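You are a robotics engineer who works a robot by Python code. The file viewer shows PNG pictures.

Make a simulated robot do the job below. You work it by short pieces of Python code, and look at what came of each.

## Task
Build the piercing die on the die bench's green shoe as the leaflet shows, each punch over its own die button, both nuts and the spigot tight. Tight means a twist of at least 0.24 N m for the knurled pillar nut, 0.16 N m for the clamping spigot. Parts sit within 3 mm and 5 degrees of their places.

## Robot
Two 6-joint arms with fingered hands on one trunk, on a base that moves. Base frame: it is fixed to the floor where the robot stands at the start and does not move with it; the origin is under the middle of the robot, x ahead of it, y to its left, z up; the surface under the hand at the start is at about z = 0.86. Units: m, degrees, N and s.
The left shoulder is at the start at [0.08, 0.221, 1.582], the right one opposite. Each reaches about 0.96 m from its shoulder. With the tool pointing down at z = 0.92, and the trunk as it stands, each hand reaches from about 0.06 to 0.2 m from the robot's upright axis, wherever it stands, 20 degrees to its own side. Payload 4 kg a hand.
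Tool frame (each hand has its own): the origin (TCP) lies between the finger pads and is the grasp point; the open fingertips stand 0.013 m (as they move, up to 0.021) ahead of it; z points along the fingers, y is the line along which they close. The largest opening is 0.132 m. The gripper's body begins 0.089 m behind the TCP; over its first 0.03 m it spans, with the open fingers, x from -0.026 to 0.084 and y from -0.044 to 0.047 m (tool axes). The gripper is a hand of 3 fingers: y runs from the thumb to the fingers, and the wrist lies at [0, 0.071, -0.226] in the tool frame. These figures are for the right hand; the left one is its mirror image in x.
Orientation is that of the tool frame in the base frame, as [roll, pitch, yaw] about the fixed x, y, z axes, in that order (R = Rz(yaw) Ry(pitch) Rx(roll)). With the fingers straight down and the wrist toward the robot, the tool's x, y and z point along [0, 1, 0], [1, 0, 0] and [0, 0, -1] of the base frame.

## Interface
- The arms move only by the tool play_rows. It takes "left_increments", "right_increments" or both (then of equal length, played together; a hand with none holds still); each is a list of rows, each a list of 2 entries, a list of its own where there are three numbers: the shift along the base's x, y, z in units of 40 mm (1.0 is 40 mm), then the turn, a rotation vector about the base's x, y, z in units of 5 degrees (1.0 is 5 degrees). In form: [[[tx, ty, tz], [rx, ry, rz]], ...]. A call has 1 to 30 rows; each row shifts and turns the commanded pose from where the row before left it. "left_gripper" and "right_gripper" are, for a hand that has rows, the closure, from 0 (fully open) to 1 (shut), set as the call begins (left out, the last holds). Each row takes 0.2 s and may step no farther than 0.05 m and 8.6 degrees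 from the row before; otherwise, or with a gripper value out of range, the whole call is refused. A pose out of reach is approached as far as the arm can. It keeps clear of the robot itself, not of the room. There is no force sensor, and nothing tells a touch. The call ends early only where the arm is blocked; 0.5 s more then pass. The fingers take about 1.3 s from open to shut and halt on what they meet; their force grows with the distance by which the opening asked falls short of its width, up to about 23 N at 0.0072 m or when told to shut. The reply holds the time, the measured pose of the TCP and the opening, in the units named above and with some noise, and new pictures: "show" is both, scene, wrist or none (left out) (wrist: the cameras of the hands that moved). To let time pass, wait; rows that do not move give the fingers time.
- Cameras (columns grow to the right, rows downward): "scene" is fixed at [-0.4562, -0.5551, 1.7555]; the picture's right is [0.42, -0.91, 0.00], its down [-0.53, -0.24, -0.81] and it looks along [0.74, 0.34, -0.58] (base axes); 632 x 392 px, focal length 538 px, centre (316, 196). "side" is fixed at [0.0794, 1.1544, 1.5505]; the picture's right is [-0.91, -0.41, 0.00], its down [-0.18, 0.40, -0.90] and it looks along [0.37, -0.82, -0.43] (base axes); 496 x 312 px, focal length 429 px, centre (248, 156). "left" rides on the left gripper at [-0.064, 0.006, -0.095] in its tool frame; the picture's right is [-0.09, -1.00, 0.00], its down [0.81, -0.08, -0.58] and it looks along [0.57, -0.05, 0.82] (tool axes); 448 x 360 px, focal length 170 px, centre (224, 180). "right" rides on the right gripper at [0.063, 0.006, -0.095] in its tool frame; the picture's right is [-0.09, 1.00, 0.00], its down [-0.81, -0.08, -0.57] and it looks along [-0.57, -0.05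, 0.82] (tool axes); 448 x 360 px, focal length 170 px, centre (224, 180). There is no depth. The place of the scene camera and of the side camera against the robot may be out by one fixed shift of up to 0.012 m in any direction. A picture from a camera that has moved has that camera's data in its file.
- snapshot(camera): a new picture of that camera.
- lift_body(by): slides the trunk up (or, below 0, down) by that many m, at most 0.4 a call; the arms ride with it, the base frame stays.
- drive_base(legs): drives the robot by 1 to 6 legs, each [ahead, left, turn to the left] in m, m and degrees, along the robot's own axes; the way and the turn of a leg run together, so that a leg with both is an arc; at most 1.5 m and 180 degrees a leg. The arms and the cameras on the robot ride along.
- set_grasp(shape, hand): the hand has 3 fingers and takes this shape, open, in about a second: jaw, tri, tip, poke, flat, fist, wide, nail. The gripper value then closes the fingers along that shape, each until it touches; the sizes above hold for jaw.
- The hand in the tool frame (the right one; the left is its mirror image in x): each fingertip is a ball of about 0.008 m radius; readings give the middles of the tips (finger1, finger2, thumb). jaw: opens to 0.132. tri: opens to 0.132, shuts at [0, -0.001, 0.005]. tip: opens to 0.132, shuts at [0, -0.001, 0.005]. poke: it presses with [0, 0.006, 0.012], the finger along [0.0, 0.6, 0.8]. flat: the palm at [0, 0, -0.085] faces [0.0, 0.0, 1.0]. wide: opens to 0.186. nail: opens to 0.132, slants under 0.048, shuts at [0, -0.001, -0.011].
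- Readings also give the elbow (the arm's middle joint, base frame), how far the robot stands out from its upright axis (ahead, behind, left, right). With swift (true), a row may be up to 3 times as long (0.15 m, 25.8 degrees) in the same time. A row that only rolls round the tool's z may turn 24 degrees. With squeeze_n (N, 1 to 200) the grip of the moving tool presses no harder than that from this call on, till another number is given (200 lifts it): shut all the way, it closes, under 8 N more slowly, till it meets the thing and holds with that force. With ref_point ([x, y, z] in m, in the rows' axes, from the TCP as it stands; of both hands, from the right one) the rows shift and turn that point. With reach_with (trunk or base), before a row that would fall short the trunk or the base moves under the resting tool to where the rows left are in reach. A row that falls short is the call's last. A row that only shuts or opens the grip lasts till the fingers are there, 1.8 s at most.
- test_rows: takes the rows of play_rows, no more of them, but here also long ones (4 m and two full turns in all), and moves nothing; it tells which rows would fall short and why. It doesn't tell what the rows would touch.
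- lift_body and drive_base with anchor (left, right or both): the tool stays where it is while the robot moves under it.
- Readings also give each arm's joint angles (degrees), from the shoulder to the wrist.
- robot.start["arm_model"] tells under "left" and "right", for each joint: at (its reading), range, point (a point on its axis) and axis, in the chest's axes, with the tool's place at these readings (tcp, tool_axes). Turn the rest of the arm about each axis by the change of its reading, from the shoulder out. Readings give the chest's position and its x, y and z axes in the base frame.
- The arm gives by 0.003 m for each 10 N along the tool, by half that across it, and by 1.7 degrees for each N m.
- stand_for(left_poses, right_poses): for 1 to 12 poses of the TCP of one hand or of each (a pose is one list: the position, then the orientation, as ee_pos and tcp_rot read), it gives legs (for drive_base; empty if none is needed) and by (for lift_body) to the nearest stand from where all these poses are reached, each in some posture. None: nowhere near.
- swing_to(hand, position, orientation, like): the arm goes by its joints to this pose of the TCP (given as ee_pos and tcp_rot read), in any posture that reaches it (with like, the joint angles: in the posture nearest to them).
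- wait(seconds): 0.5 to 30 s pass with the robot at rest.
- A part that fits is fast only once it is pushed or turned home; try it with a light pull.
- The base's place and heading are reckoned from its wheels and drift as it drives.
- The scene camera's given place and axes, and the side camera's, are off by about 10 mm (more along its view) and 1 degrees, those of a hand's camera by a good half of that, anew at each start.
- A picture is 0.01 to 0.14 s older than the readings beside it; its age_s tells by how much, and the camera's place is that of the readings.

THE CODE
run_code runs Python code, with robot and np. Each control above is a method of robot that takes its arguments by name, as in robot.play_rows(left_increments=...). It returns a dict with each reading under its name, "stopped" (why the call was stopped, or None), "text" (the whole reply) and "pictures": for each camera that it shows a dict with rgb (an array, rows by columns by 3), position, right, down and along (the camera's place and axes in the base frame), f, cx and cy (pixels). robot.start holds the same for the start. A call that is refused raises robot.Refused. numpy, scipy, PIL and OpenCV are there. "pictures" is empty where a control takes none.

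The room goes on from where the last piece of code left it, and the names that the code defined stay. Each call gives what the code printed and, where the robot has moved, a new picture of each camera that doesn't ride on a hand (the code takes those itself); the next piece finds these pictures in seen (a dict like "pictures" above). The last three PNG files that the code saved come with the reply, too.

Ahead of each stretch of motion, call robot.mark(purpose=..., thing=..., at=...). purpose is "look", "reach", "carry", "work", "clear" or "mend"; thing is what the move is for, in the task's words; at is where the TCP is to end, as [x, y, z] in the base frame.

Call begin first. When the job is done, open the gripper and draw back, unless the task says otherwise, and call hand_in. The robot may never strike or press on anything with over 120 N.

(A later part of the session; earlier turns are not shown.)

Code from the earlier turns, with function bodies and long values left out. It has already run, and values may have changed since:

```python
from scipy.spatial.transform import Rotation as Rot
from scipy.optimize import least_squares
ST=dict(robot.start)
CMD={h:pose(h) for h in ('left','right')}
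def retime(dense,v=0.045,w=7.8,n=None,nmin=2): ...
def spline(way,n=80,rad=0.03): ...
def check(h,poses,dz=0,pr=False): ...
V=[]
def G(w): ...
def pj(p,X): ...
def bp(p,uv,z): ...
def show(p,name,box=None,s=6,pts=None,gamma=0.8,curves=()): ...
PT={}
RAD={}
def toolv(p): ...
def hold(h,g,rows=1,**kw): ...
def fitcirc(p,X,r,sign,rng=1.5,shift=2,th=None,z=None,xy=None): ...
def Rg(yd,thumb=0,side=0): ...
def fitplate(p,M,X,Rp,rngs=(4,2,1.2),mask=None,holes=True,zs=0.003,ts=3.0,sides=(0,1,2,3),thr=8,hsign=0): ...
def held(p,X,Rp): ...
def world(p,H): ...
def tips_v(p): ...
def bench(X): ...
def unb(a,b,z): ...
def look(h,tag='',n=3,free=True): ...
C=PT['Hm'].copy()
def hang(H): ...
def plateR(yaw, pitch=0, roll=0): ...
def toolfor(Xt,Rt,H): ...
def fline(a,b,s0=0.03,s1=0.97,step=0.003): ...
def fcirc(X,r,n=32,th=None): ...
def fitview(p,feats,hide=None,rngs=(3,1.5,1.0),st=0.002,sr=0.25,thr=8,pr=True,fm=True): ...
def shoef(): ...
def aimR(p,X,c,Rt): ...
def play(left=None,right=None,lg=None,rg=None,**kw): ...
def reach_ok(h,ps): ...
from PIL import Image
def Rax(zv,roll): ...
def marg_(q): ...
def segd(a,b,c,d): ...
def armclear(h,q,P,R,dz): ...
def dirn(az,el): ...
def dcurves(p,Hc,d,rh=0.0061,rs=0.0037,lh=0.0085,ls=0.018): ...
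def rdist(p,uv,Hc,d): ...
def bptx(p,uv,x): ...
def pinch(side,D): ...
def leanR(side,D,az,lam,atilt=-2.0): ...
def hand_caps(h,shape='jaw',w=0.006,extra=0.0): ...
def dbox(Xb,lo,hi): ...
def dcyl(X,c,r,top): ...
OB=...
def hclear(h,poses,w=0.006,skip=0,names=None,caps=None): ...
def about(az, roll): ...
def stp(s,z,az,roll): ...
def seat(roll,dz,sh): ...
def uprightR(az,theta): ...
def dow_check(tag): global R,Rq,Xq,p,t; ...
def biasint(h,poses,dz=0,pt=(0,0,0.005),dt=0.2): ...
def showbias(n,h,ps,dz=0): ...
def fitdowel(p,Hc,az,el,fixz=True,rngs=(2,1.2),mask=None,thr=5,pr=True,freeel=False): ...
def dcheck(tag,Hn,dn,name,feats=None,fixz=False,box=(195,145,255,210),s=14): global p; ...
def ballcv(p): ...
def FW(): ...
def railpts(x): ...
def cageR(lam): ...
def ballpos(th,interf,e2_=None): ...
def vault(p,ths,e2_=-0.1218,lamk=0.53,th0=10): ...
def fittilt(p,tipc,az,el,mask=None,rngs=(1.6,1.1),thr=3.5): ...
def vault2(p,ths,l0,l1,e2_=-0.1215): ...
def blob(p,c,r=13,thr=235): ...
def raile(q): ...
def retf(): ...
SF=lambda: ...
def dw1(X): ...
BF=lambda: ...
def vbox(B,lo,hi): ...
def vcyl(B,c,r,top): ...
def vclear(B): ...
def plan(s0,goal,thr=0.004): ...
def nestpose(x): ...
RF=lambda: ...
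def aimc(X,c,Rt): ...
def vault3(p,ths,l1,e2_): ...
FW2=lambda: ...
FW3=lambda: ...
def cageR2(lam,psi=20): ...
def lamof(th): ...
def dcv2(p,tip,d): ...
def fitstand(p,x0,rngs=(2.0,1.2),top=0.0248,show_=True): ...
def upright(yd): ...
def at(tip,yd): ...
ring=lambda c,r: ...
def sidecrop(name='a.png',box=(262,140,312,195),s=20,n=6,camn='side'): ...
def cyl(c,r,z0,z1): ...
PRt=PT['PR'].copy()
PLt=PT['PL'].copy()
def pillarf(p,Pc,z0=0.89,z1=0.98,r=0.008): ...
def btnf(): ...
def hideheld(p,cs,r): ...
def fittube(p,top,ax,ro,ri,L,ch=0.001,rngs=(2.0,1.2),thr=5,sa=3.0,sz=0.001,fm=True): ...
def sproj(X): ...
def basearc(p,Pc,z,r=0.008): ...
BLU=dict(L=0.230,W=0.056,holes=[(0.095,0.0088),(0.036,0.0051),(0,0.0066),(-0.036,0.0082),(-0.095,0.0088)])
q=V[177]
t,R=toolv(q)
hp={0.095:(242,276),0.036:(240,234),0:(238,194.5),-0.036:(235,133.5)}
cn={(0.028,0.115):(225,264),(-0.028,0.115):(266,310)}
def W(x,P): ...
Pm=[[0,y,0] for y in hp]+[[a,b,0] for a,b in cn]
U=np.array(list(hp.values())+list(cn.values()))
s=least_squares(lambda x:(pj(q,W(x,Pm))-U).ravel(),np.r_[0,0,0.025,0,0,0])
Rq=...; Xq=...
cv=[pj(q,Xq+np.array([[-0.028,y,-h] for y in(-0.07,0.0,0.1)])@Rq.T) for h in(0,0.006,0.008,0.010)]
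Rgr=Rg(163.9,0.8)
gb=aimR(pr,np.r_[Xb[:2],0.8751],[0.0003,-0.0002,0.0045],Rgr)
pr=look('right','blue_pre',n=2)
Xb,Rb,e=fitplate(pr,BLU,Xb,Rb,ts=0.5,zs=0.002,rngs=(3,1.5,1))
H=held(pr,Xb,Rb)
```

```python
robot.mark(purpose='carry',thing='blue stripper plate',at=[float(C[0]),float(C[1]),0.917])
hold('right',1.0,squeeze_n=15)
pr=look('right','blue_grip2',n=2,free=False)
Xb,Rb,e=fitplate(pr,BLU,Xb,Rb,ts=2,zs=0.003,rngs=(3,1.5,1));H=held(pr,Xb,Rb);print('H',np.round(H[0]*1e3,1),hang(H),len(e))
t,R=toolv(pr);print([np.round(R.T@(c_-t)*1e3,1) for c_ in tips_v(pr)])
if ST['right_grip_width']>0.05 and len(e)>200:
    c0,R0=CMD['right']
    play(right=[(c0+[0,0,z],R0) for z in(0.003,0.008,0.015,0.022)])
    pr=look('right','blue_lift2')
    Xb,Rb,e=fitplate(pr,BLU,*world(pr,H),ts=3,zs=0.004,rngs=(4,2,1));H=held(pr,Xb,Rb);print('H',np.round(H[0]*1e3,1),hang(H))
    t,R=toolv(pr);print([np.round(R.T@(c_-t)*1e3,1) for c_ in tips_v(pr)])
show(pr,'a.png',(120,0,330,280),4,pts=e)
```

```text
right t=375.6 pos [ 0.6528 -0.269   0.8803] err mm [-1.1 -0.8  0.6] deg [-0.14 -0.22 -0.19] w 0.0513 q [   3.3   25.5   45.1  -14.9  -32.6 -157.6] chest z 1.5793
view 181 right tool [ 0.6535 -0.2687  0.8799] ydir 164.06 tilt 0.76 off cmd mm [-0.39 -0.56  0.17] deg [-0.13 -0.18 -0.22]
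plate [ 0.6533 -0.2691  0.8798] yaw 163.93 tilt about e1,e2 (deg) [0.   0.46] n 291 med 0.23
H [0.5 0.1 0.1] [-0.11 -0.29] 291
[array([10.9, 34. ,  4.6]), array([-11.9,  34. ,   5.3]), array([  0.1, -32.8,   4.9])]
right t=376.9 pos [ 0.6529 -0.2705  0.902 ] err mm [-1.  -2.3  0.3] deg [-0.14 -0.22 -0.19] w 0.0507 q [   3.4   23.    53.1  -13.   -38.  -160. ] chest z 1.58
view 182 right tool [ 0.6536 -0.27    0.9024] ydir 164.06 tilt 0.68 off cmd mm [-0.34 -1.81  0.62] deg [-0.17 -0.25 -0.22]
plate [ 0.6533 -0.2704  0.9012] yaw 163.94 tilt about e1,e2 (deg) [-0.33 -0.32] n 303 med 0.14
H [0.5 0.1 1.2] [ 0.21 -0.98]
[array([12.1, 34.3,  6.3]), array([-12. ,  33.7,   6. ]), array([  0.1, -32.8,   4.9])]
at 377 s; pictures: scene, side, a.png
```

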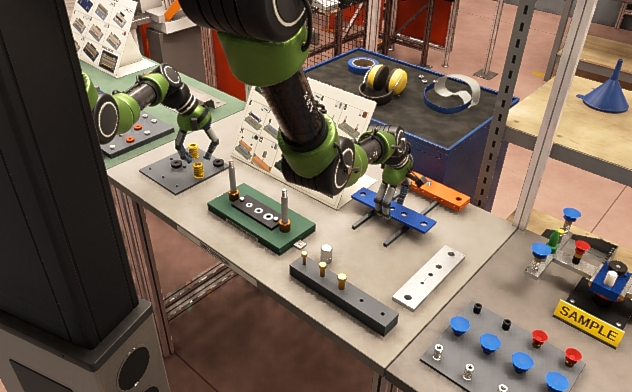

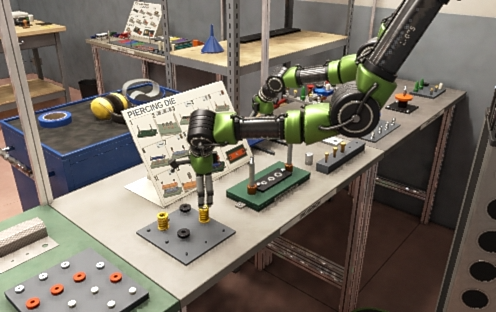

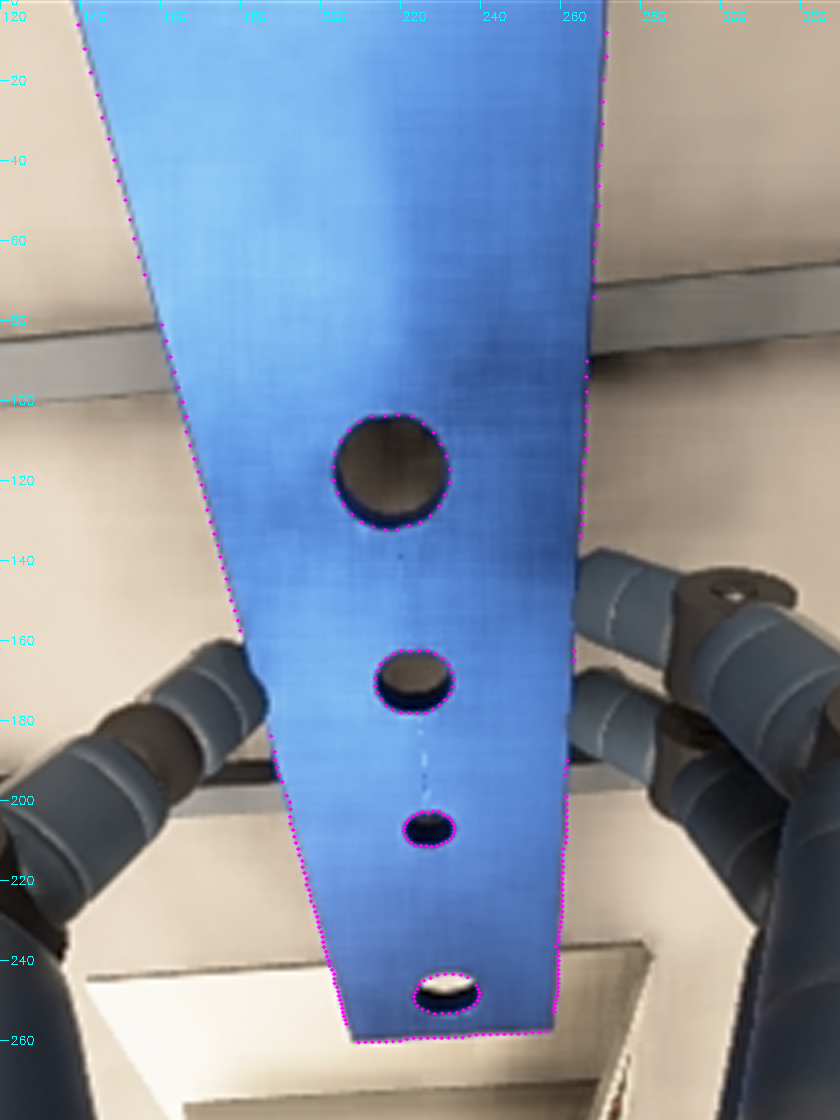

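```python
CP=(PLt+PRt)/2;YP=np.degrees(np.arctan2(*(PLt-PRt)[1::-1]))+90;print(CP,YP,np.linalg.norm(PLt-PRt))
def cmdfor(p,H,Xt,Rt):
    t,R=toolv(p);tt,Rr=toolfor(Xt,Rt,H);c0,R0=CMD[p['h']];return c0+(tt-t),Rr@R.T@R0
hv=cmdfor(pr,H,np.r_[CP[:2],1.0042+0.008+0.011],plateR(YP))
c0,R0=CMD['right']
way=[(unb(0.68,-0.068,0.96),R0),(unb(0.59,0.0,1.035),hv[1]),(unb(0.50,0.145,1.04),hv[1]),hv]
ps=retime(spline([CMD['right']]+way,rad=0.05),0.032,7.8)
print(len(ps),reach_ok('right',ps),check('right',ps+[(hv[0]-[0,0,0.11],hv[1])]),hclear('right',ps,w=0.052,names=['PL','PR','leaf']))
for q in ps:print(np.round(bench(q[0]),4))
```

```text
[0.4967 0.0381 1.0042] 163.2158957250697 0.18931949775617274
15 True 10.198800876022375 {'PR': (np.float64(27.9), 0)}
[ 0.6991 -0.0679  0.9125]
[ 0.6904 -0.068   0.9341]
[ 0.6744 -0.0617  0.9602]
[ 0.6547 -0.0488  0.9808]
[ 0.6339 -0.0332  0.9984]
[ 0.613  -0.0168  1.0152]
[0.5926 0.0034 1.0279]
[0.5737 0.0273 1.0349]
[0.5567 0.0537 1.0369]
[0.5401 0.0804 1.0378]
[0.5235 0.107  1.0386]
[0.5063 0.1333 1.0382]
[0.4874 0.158  1.0341]
[0.4722 0.1742 1.0273]
[0.4645 0.1822 1.0238]
at 377 s; pictures: scene, side
```

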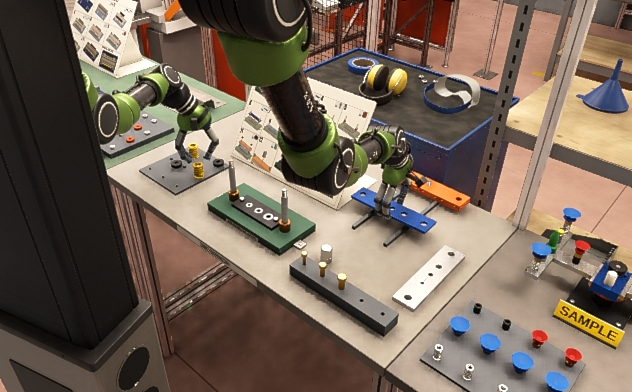

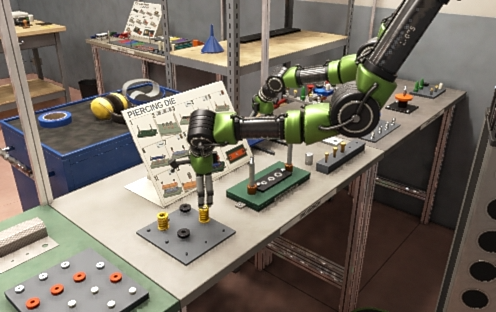

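```python
way=[(unb(0.675,-0.072,0.95),R0),(unb(0.60,-0.06,1.015),hv[1]),(unb(0.53,0.08,1.04),hv[1]),(unb(0.48,0.165,1.038),hv[1]),hv]
ps=retime(spline([CMD['right']]+way,rad=0.05),0.032,7.8)
def plate_clear(ps,H,M,T,names):
    res={}
    for t,R in ps:
        X=t+R@H[0];Rp=R@H[1]
        for a in(-M['W']/2,M['W']/2):
            for b in np.linspace(-M['L']/2,M['L']/2,24):
                for h in(0,T):
                    for n in names:res[n]=min(res.get(n,9),OB[n](X+Rp@[a,b,-h]))
    return {k:round(float(v)*1e3,1) for k,v in res.items()}
print(len(ps),plate_clear(ps,H,BLU,0.008,['leaf','PL','PR']))
assert reach_ok('right',ps)
play(right=ps)
pr=look('right','blue_over')
Xb,Rb,e=fitplate(pr,BLU,*world(pr,H),ts=3,zs=0.004,rngs=(4,2,1));H=held(pr,Xb,Rb);print('H',np.round(H[0]*1e3,1),hang(H))
show(pr,'a.png',pts=e)
```

```text
16 {'leaf': 18.1, 'PL': 22.2, 'PR': 21.6}
right t=381.1 pos [0.4964 0.0395 1.0241] err mm [-0.9 -0.8  0.3] deg [-0.11 -0.35 -0.06] w 0.0506 q [ -38.4   10.    92.1  -31.5  -78.6 -125.2] chest z 1.5814
view 183 right tool [0.4972 0.0393 1.0235] ydir 163.49 tilt 1.03 off cmd mm [-0.14 -1.07 -0.24] deg [-0.07 -0.28 -0.08]
plate [0.4972 0.039  1.0207] yaw 163.48 tilt about e1,e2 (deg) [ 0.33 -0.13] n 299 med 0.21
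H [ 0.3 -0.1  2.8] [-0.01 -1.11]
at 381 s; pictures: scene, side, a.png
```

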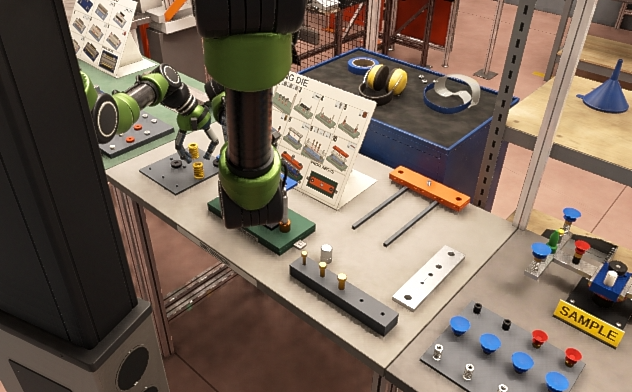

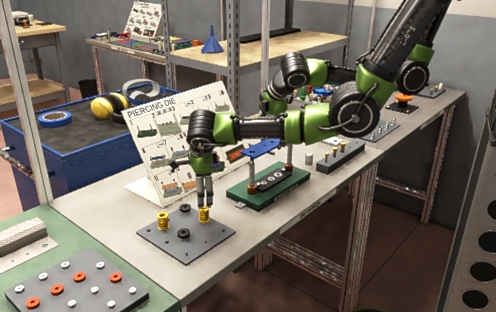

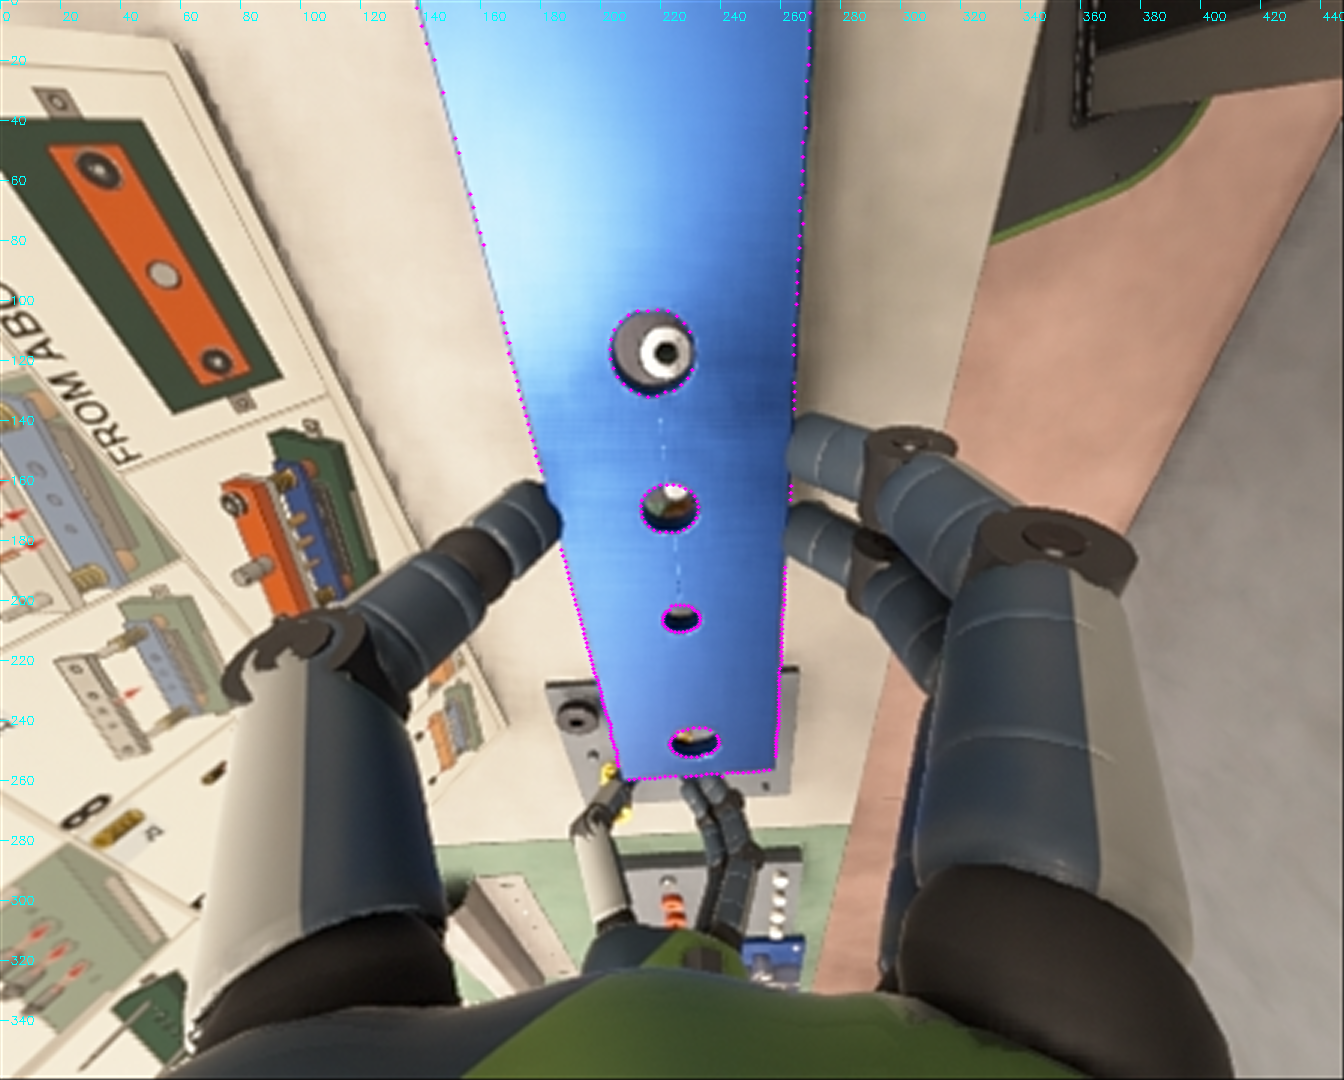

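```python
uvB=pj(pr,PT['Bs'][None])[0];print(uvB,pj(pr,PT['Bm'][None])[0])
X1,r1,rms,e1_=fitcirc(pr,PT['Bs'],RAD['Bs:i'],0,shift=2);print('button',np.round((bench(X1)-bench(PT['Bs']))*1e3,2),r1,rms)
tr=[fline(PT['tNR'],PT['tNL'])]
print({k:np.round(bench(PT[k]),4) for k in('tFL','tNL','tNR')})
show(pr,'a.png',(190,90,250,150),14,pts=e1_,curves=[pj(pr,ring(PT['Bs'],0.0088))])
show(pr,'b.png',(170,210,280,280),9,curves=[pj(pr,tr[0][0]),pj(pr,ring(PT['nut2'],0.017)),pj(pr,ring(PLt,0.005))])
A=sidecrop('c.png',(236,128,306,198),s=14,n=8)
```

```text
[224.6688 143.5678] [222.585  118.3501]
button [ 5.69 -1.9   0.  ] 0.0062132305178390365 0.7961495607535087
{'tFL': array([0.5827, 0.6087, 0.8672]), 'tNL': array([0.386 , 0.6088, 0.8665]), 'tNR': array([0.3854, 0.4309, 0.8661])}
at 381 s; pictures: a.png, b.png, c.png
```

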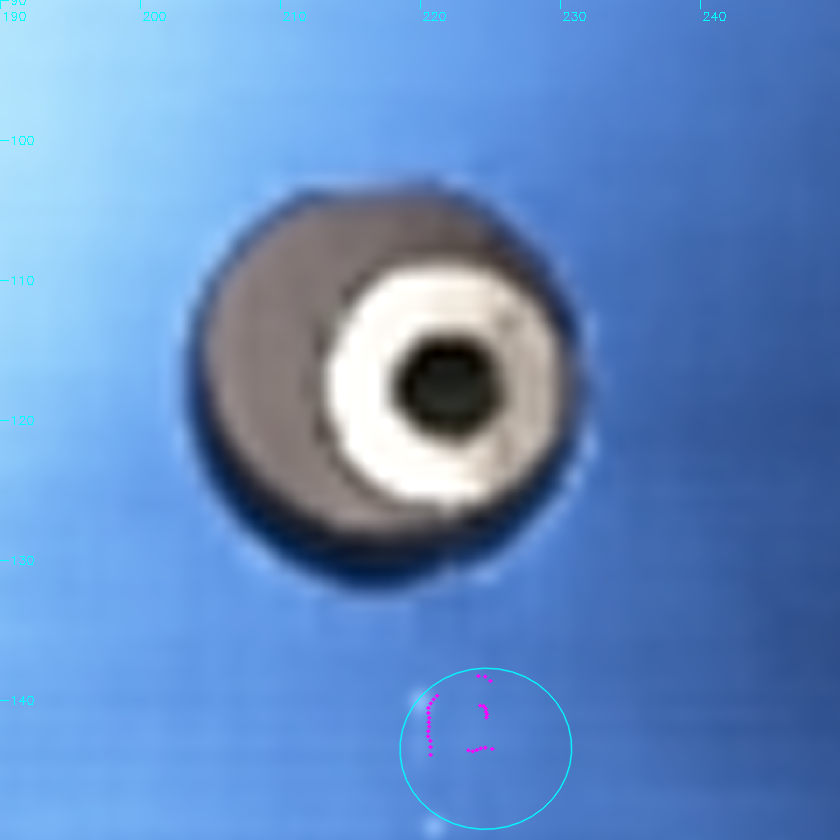

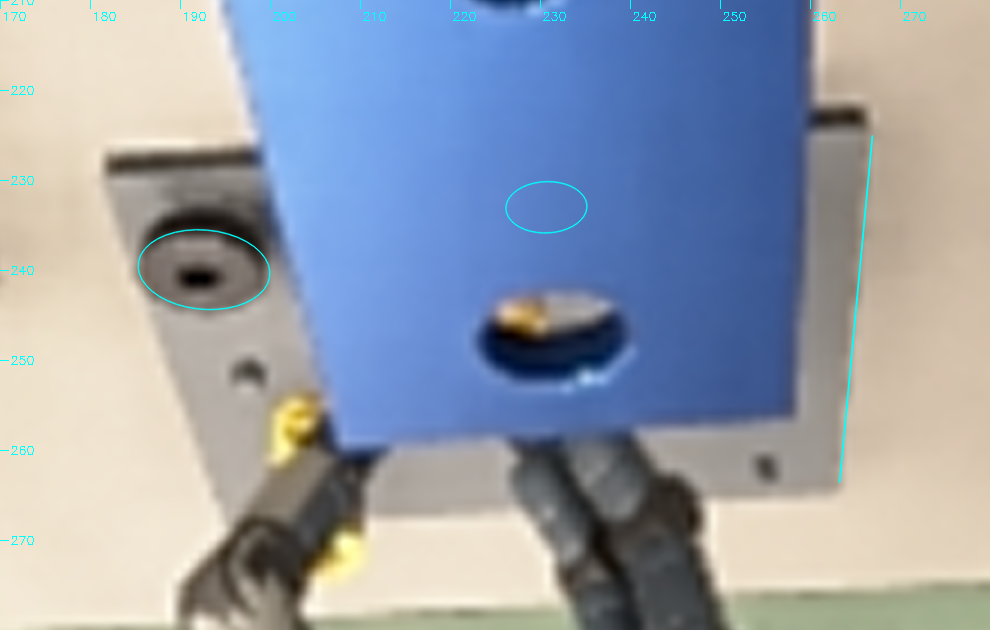

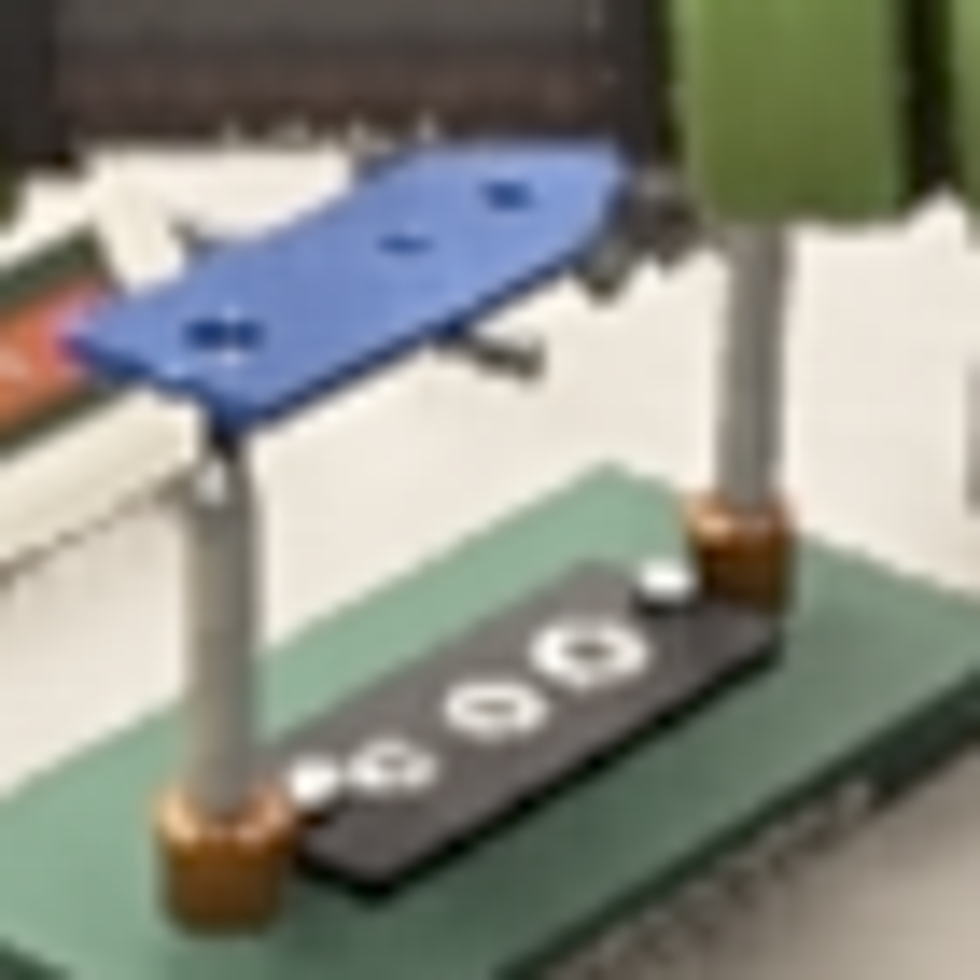

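```python
feats=[fcirc(PT['Bm'],0.0108),fcirc(PT['Bm'],RAD['Bm:i']),fline(PT['tNR'],PT['tNL'])]
fitview(pr,feats,rngs=(2,1.2,1),st=0.001,sr=0.2,fm=False)
def plate_err(p,H):
    X,Rp=world(p,H);yaw=np.degrees(np.arctan2(Rp[1,1],Rp[0,1]))+90
    print('plate-pillars mm',np.round((bench(X)-bench(CP))[:2]*1e3,2),'top z %.4f'%X[2],'dyaw %.2f'%(yaw-YP),'left up %.2f far up %.2f'%(np.degrees(np.arcsin(Rp[2,1])),np.degrees(np.arcsin(Rp[2,0]))));return X,Rp
plate_err(pr,H)
q=cmdfor(pr,H,np.r_[CP[:2],0.9955],plateR(YP));c0,R0=CMD['right'];dz=c0[2]-q[0][2]
ps=[(q[0]+[0,0,dz*f],q[1]) for f in(0.85,0.62,0.4,0.18,0)]
assert reach_ok('right',ps);play(right=ps)
pr=look('right','blue_thread',n=2)
Xb,Rb,e=fitplate(pr,BLU,*world(pr,H),ts=3,zs=0.004,rngs=(3,2,1));H=held(pr,Xb,Rb);print('H',np.round(H[0]*1e3,1),hang(H))
plate_err(pr,H)
show(pr,'a.png',(190,90,250,150),10,curves=[pj(pr,ring(PT['Bm'],0.0108))])
show(pr,'b.png',(205,228,260,272),18,curves=[pj(pr,ring(PLt,0.005)),pj(pr,ring(PLt-[0,0,0.003],0.006)),pj(pr,ring(Xb+0.095*Rb[:,1],0.0088))])
```

```text
fitview d mm [-0.44  0.77  0.03] +- [0.63 0.62 0.92] deg [ 0.08  0.06 -0.1 ] | per feat (n,mean,med): [(32, 0.03, 0.13), (32, -0.12, 0.13), (55, -0.05, 0.13)]
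plate-pillars mm [-0.45  1.71] top z 1.0208 dyaw 0.16 left up 0.39 far up 0.05
right t=382.6 pos [0.4966 0.0359 0.9982] err mm [-0.7 -2.7 -0.2] deg [ 0.33 -0.22 -0.3 ] w 0.0506 q [ -38.2    9.6   88.4  -32.1  -75.3 -122.8] chest z 1.5814
view 184 right tool [0.4964 0.0362 0.9984] ydir 163.08 tilt 1.16 off cmd mm [-0.86 -2.43 -0.08] deg [ 0.32 -0.3  -0.33]
plate [0.4965 0.0365 0.9947] yaw 163.01 tilt about e1,e2 (deg) [0.64 0.17] n 297 med 0.22
H [-0.3 -0.1  3.7] [-0.33 -0.95]
plate-pillars mm [ 0.28 -1.59] top z 0.9947 dyaw -0.21 left up 0.64 far up -0.17
at 383 s; pictures: scene, side, a.png, b.png
```

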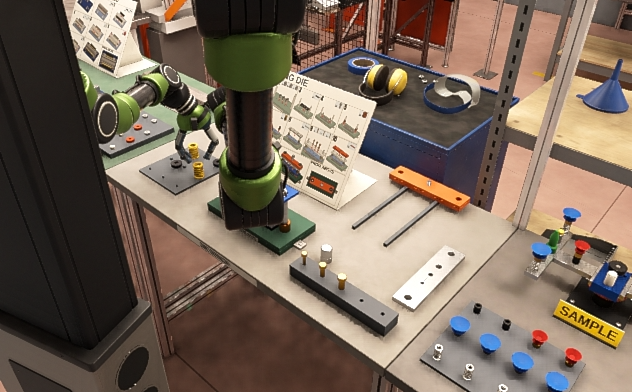

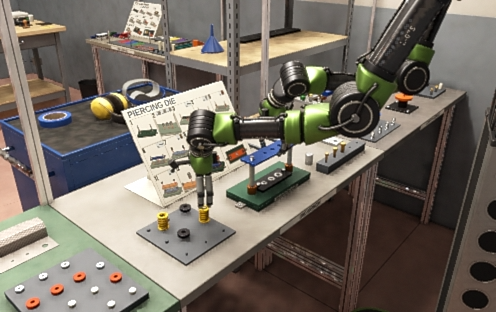

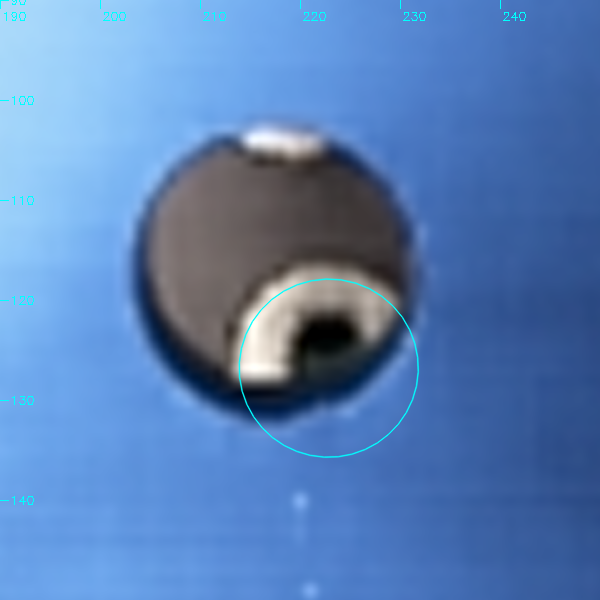

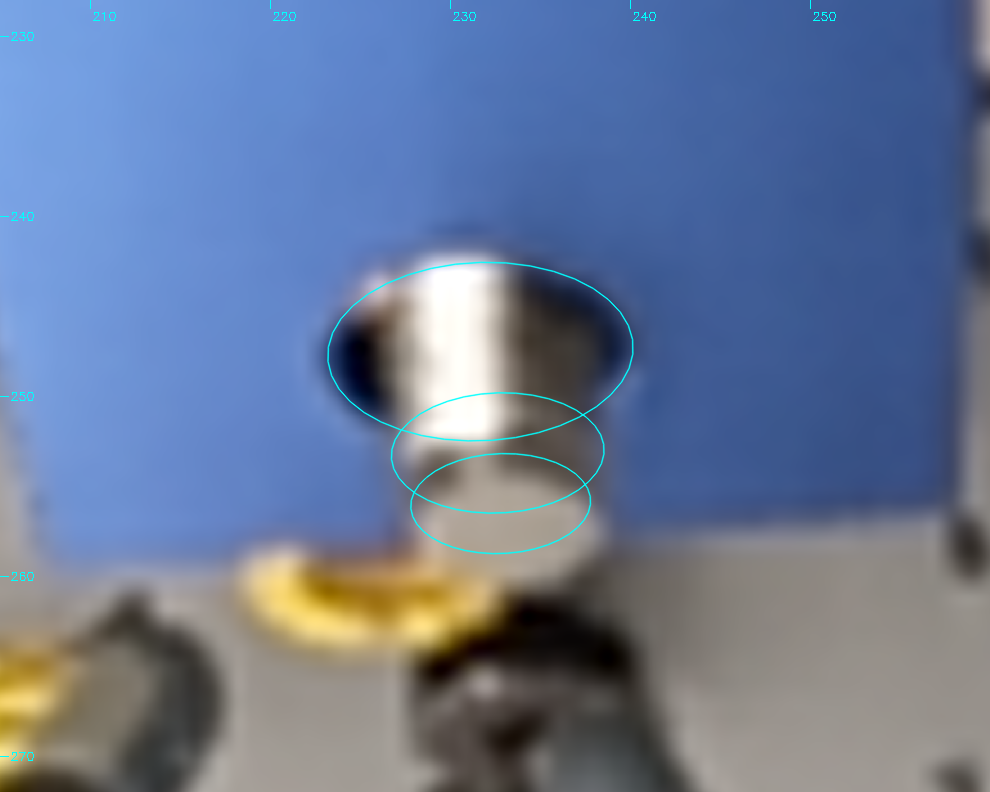

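```python
def thrf(p,Pc,z0,z1):return pillarf(p,Pc,z0,z1,r=0.006)
feats=[fcirc(PT['Bm'],0.0108,th=np.linspace(255,345,14)),fline(PT['tNR'],PT['tNL'])]+thrf(pr,PLt,0.992,1.002)
e=fitview(pr,feats,rngs=(2,1.2,1),st=0.001,sr=0.2,fm=False)
show(pr,'a.png',(190,90,280,270),5,pts=e,curves=[pj(pr,f[0]) for f in feats])
plate_err(pr,H)
```

```text
fitview d mm [ 0.25  1.06 -0.06] +- [0.51 0.53 0.93] deg [ 0.1   0.01 -0.24] | per feat (n,mean,med): [(14, 0.08, 0.11), (55, -0.06, 0.13), (2, -0.62, 0.62), (3, 0.14, 0.36)]
plate-pillars mm [ 0.4  -0.36] top z 0.9948 dyaw -0.44 left up 0.73 far up -0.21
at 383 s; pictures: a.png
```

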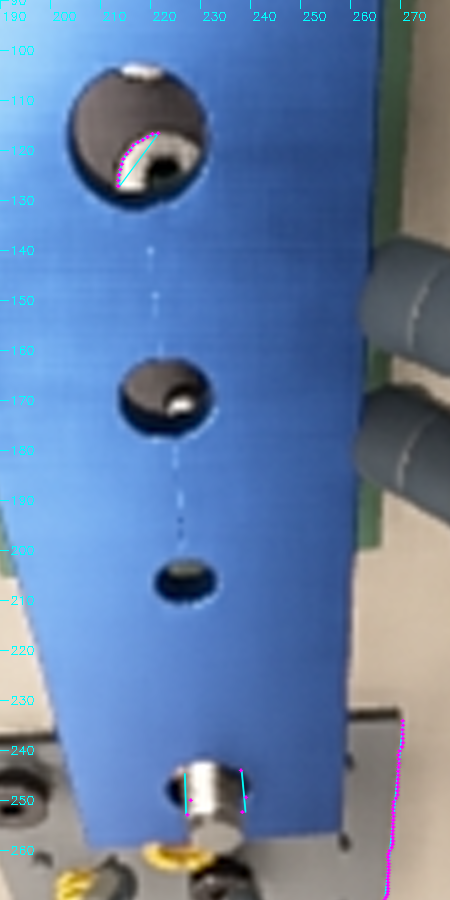

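```python
q=cmdfor(pr,H,np.r_[CP[:2],0.973],plateR(YP));c0,R0=CMD['right'];dz=c0[2]-q[0][2]
ps=[(q[0]+[0,0,dz*f],q[1]) for f in(0.88,0.68,0.42,0)]
play(right=ps)
pr=look('right','blue_sh',n=1)
Xb,Rb,e=fitplate(pr,BLU,*world(pr,H),ts=3,zs=0.004,rngs=(4,2,1));H2=held(pr,Xb,Rb);print('H',np.round(H2[0]*1e3,1),hang(H2),len(e))
plate_err(pr,H2);show(pr,'a.png',(120,0,330,300),3,pts=e)
if len(e)>180 and abs(hang(H2)[0]-hang(H)[0])<1.2 and H2[0][2]>H[0][2]-0.001:
    H=H2;c0,R0=CMD['right'];ztop=world(pr,H)[0][2]
    ps=retime(spline([CMD['right'],(c0+[0,0,0.9165-ztop],R0)]),0.018,7.8)
    print(ps[-1][0]);play(right=ps)
    pr=look('right','blue_down',n=2,free=False)
    Xb,Rb,e=fitplate(pr,BLU,*world(pr,H),ts=3,zs=0.004,rngs=(4,2,1));H2=held(pr,Xb,Rb);print('H',np.round(H2[0]*1e3,1),hang(H2),len(e))
    plate_err(pr,H2);show(pr,'b.png',pts=e)
```

```text
right t=384.0 pos [0.4966 0.037  0.9771] err mm [-0.4 -2.1  0.4] deg [-0.17 -0.27 -0.24] w 0.0506 q [ -38.6   10.1   84.   -33.4  -72.7 -121.2] chest z 1.5814
view 185 right tool [0.497  0.0375 0.9769] ydir 163.55 tilt 1.18 off cmd mm [-0.01 -1.64  0.18] deg [-0.12 -0.26 -0.27]
plate [0.4971 0.0377 0.9731] yaw 163.49 tilt about e1,e2 (deg) [-0.22 -0.16] n 293 med 0.19
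H [-0.4 -0.1  3.8] [-0.64 -0.97] 293
plate-pillars mm [ 0.49 -0.21] top z 0.9731 dyaw 0.27 left up -0.22 far up 0.16
[0.497  0.0391 0.9201]
right t=385.5 pos [0.4961 0.0379 0.9208] err mm [-0.9 -1.2  0.7] deg [-0.17 -0.27 -0.24] w 0.0512 q [ -38.6   11.3   73.1  -35.5  -64.6 -115.3] chest z 1.5814
view 186 right tool [0.4967 0.0377 0.9212] ydir 163.54 tilt 1.15 off cmd mm [-0.26 -1.44  1.04] deg [-0.11 -0.29 -0.29]
plate [0.4977 0.0377 0.9175] yaw 163.34 tilt about e1,e2 (deg) [0.4  1.54] n 292 med 0.15
H [-0.4 -1.   3.7] [-1.24  0.75] 292
plate-pillars mm [ 1.08 -0.05] top z 0.9175 dyaw 0.13 left up 0.40 far up -1.54
at 386 s; pictures: scene, side, a.png, b.png
```

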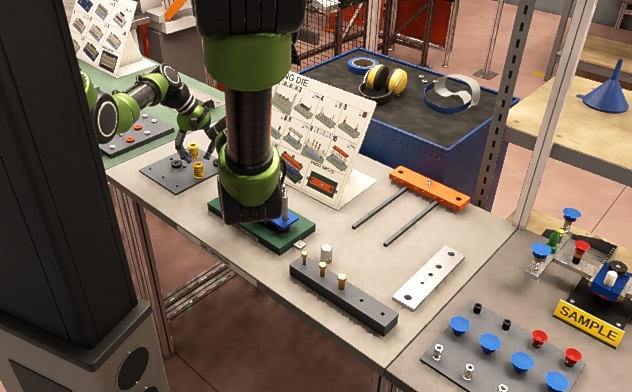

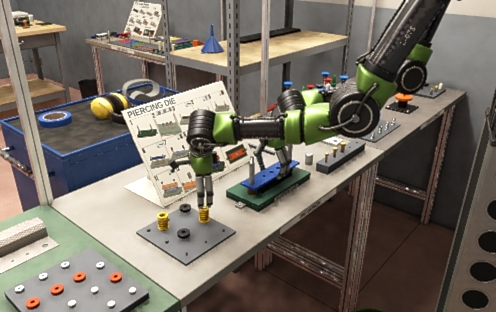

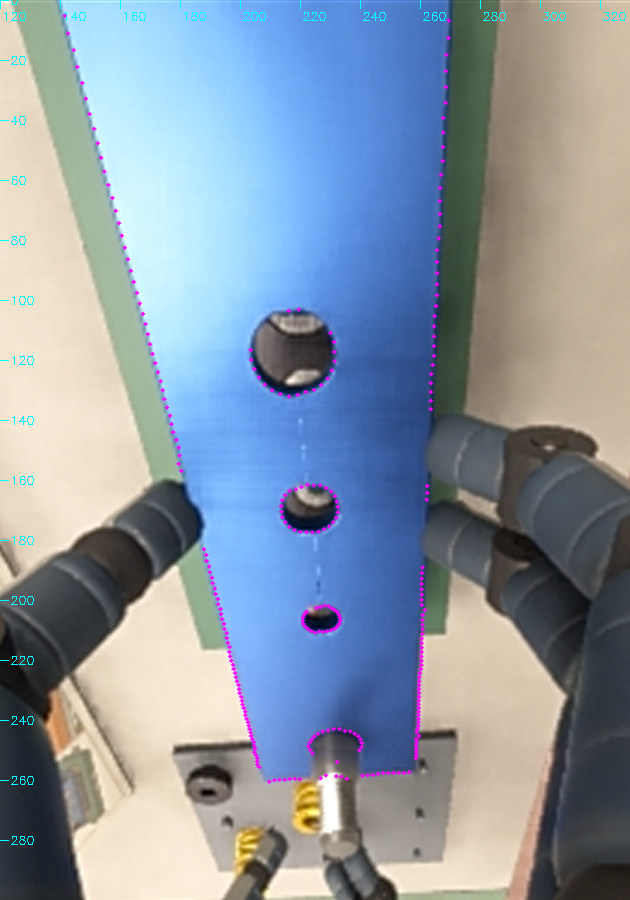

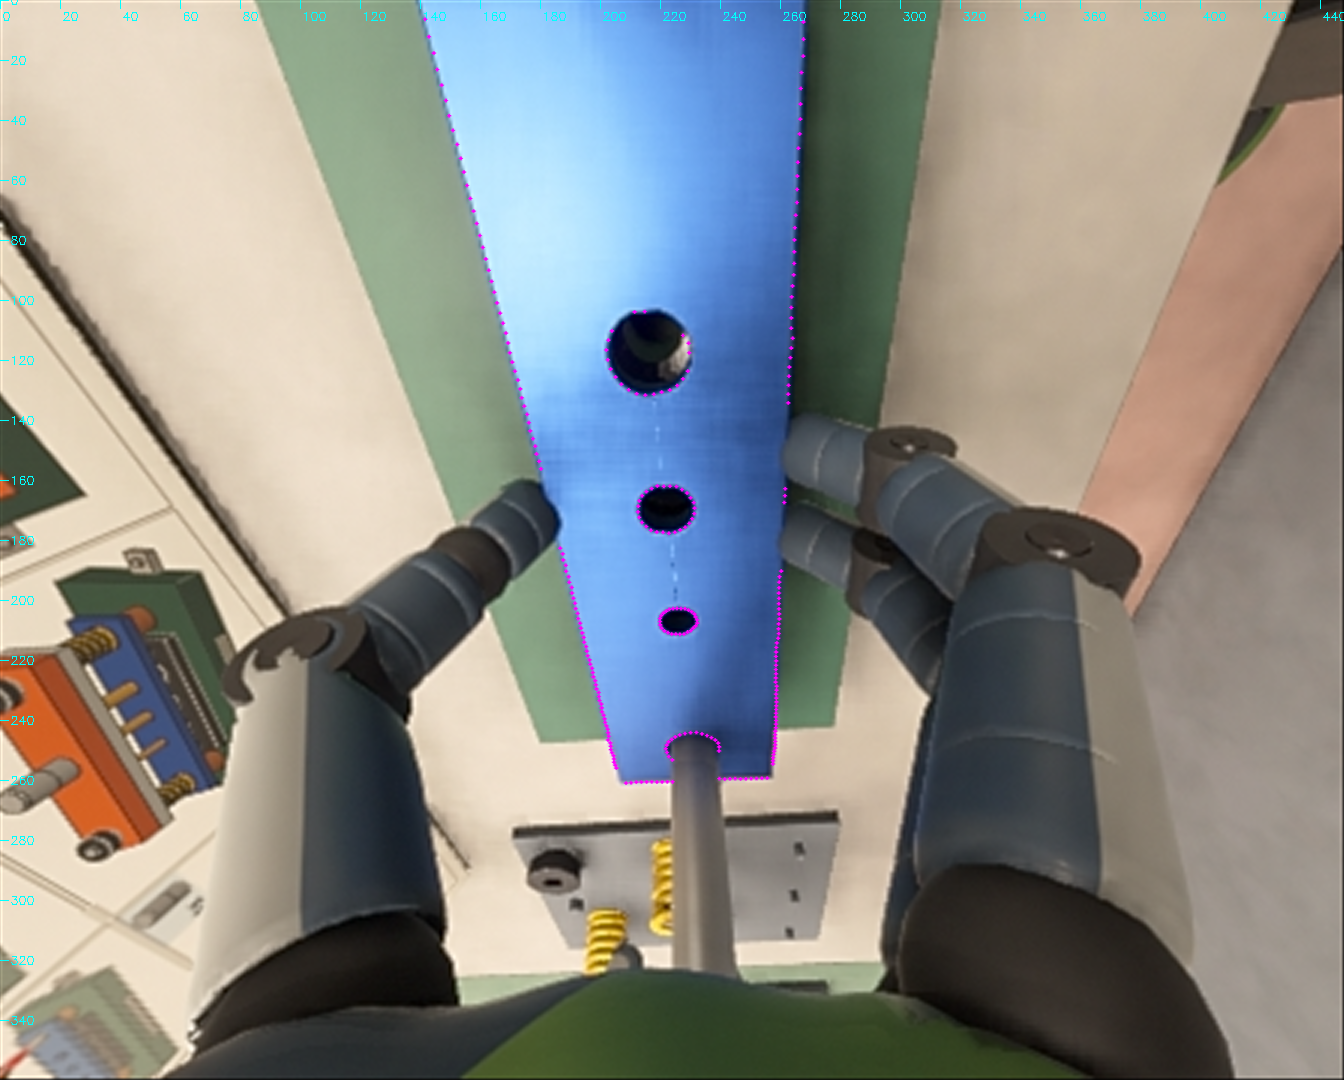

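```python
for i in(180,181,182,183,184,185,186):
    st=V[i]['st'];print(i,st['time'] if 'time' in st else '',np.round(np.array(st['right_fingertips'])*1e3,1).tolist(),st['right_grip_width'])
ims=[]
for i in(181,182,183,184,185):
    im=V[i]['rgb'] if 'rgb' in V[i] else None
    ims.append(np.hstack([im[135:200,150:200],im[135:200,250:300]]))
Image.fromarray(np.clip(np.vstack(ims),0,255).astype(np.uint8)).resize((400*1,65*5*4),Image.BICUBIC).save('a.png')
for k in('wh_L','wh_s','wh_m','wh_l','wh_R','wFN','wNN','wNF','wFF','SG','Ps','Pm','Pl','orgNL','orgNR','orgFL','orgFR','org_L','org_R'):print(k,np.round(bench(PT[k]),4))
print(list(ST.keys()))
```

```text
180 374.2 [[12.2, 44.3, 5.3], [-12.0, 44.6, 4.9], [0.0, -44.3, 4.2]] 0.07
181 375.6 [[10.9, 34.0, 4.6], [-11.9, 34.0, 5.3], [0.1, -32.8, 4.9]] 0.0513
182 376.9 [[12.1, 34.3, 6.3], [-12.0, 33.7, 6.0], [0.1, -32.8, 4.9]] 0.0507
183 381.1 [[12.1, 34.3, 6.3], [-12.0, 33.7, 6.0], [0.1, -32.8, 4.9]] 0.0506
184 382.6 [[12.1, 34.3, 6.3], [-12.0, 33.7, 6.0], [0.1, -32.8, 4.9]] 0.0506
185 384.0 [[12.1, 34.3, 6.3], [-12.0, 33.7, 6.0], [0.1, -32.8, 4.9]] 0.0506
186 385.5 [[12.3, 33.2, 5.7], [-11.8, 32.8, 5.0], [0.4, -33.6, 4.6]] 0.0512
wh_L [ 0.4921 -0.263   0.8722]
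wh_s [ 0.551  -0.2625  0.8722]
wh_m [ 0.5869 -0.2618  0.8722]
wh_l [ 0.6227 -0.2611  0.8721]
wh_R [ 0.6816 -0.2605  0.8721]
wFN [ 0.4722 -0.2346  0.8711]
wNN [ 0.4722 -0.2909  0.8711]
wNF [ 0.7014 -0.2868  0.8711]
wFF [ 0.7001 -0.2316  0.8711]
SG [ 0.4705 -0.0464  0.9004]
Ps [ 0.4002 -0.0409  0.9277]
Pm [ 0.4001 -0.0956  0.9277]
Pl [ 0.4001 -0.1503  0.9277]
orgNL [0.8473 0.041  0.8894]
orgNR [ 0.8413 -0.1889  0.8895]
orgFL [0.9032 0.0408 0.8896]
orgFR [ 0.8972 -0.1891  0.8897]
org_L [0.874  0.0207 0.8895]
org_R [ 0.8706 -0.1693  0.8895]
['stopped', 'text', 'time', 'left_ee_pos', 'left_tcp_rot', 'left_grip_width', 'left_shape', 'left_fingertips', 'left_joint angles', 'left_elbow', 'right_ee_pos', 'right_tcp_rot', 'right_grip_width', 'right_shape', 'right_fingertips', 'right_joint angles', 'right_elbow', "right joints allow a turn about the tool's z of", 'trunk travel left (down, up)', 'robot x, y, heading', 'stands out', 'chest position', 'chest axes']
at 386 s; pictures: a.png
```

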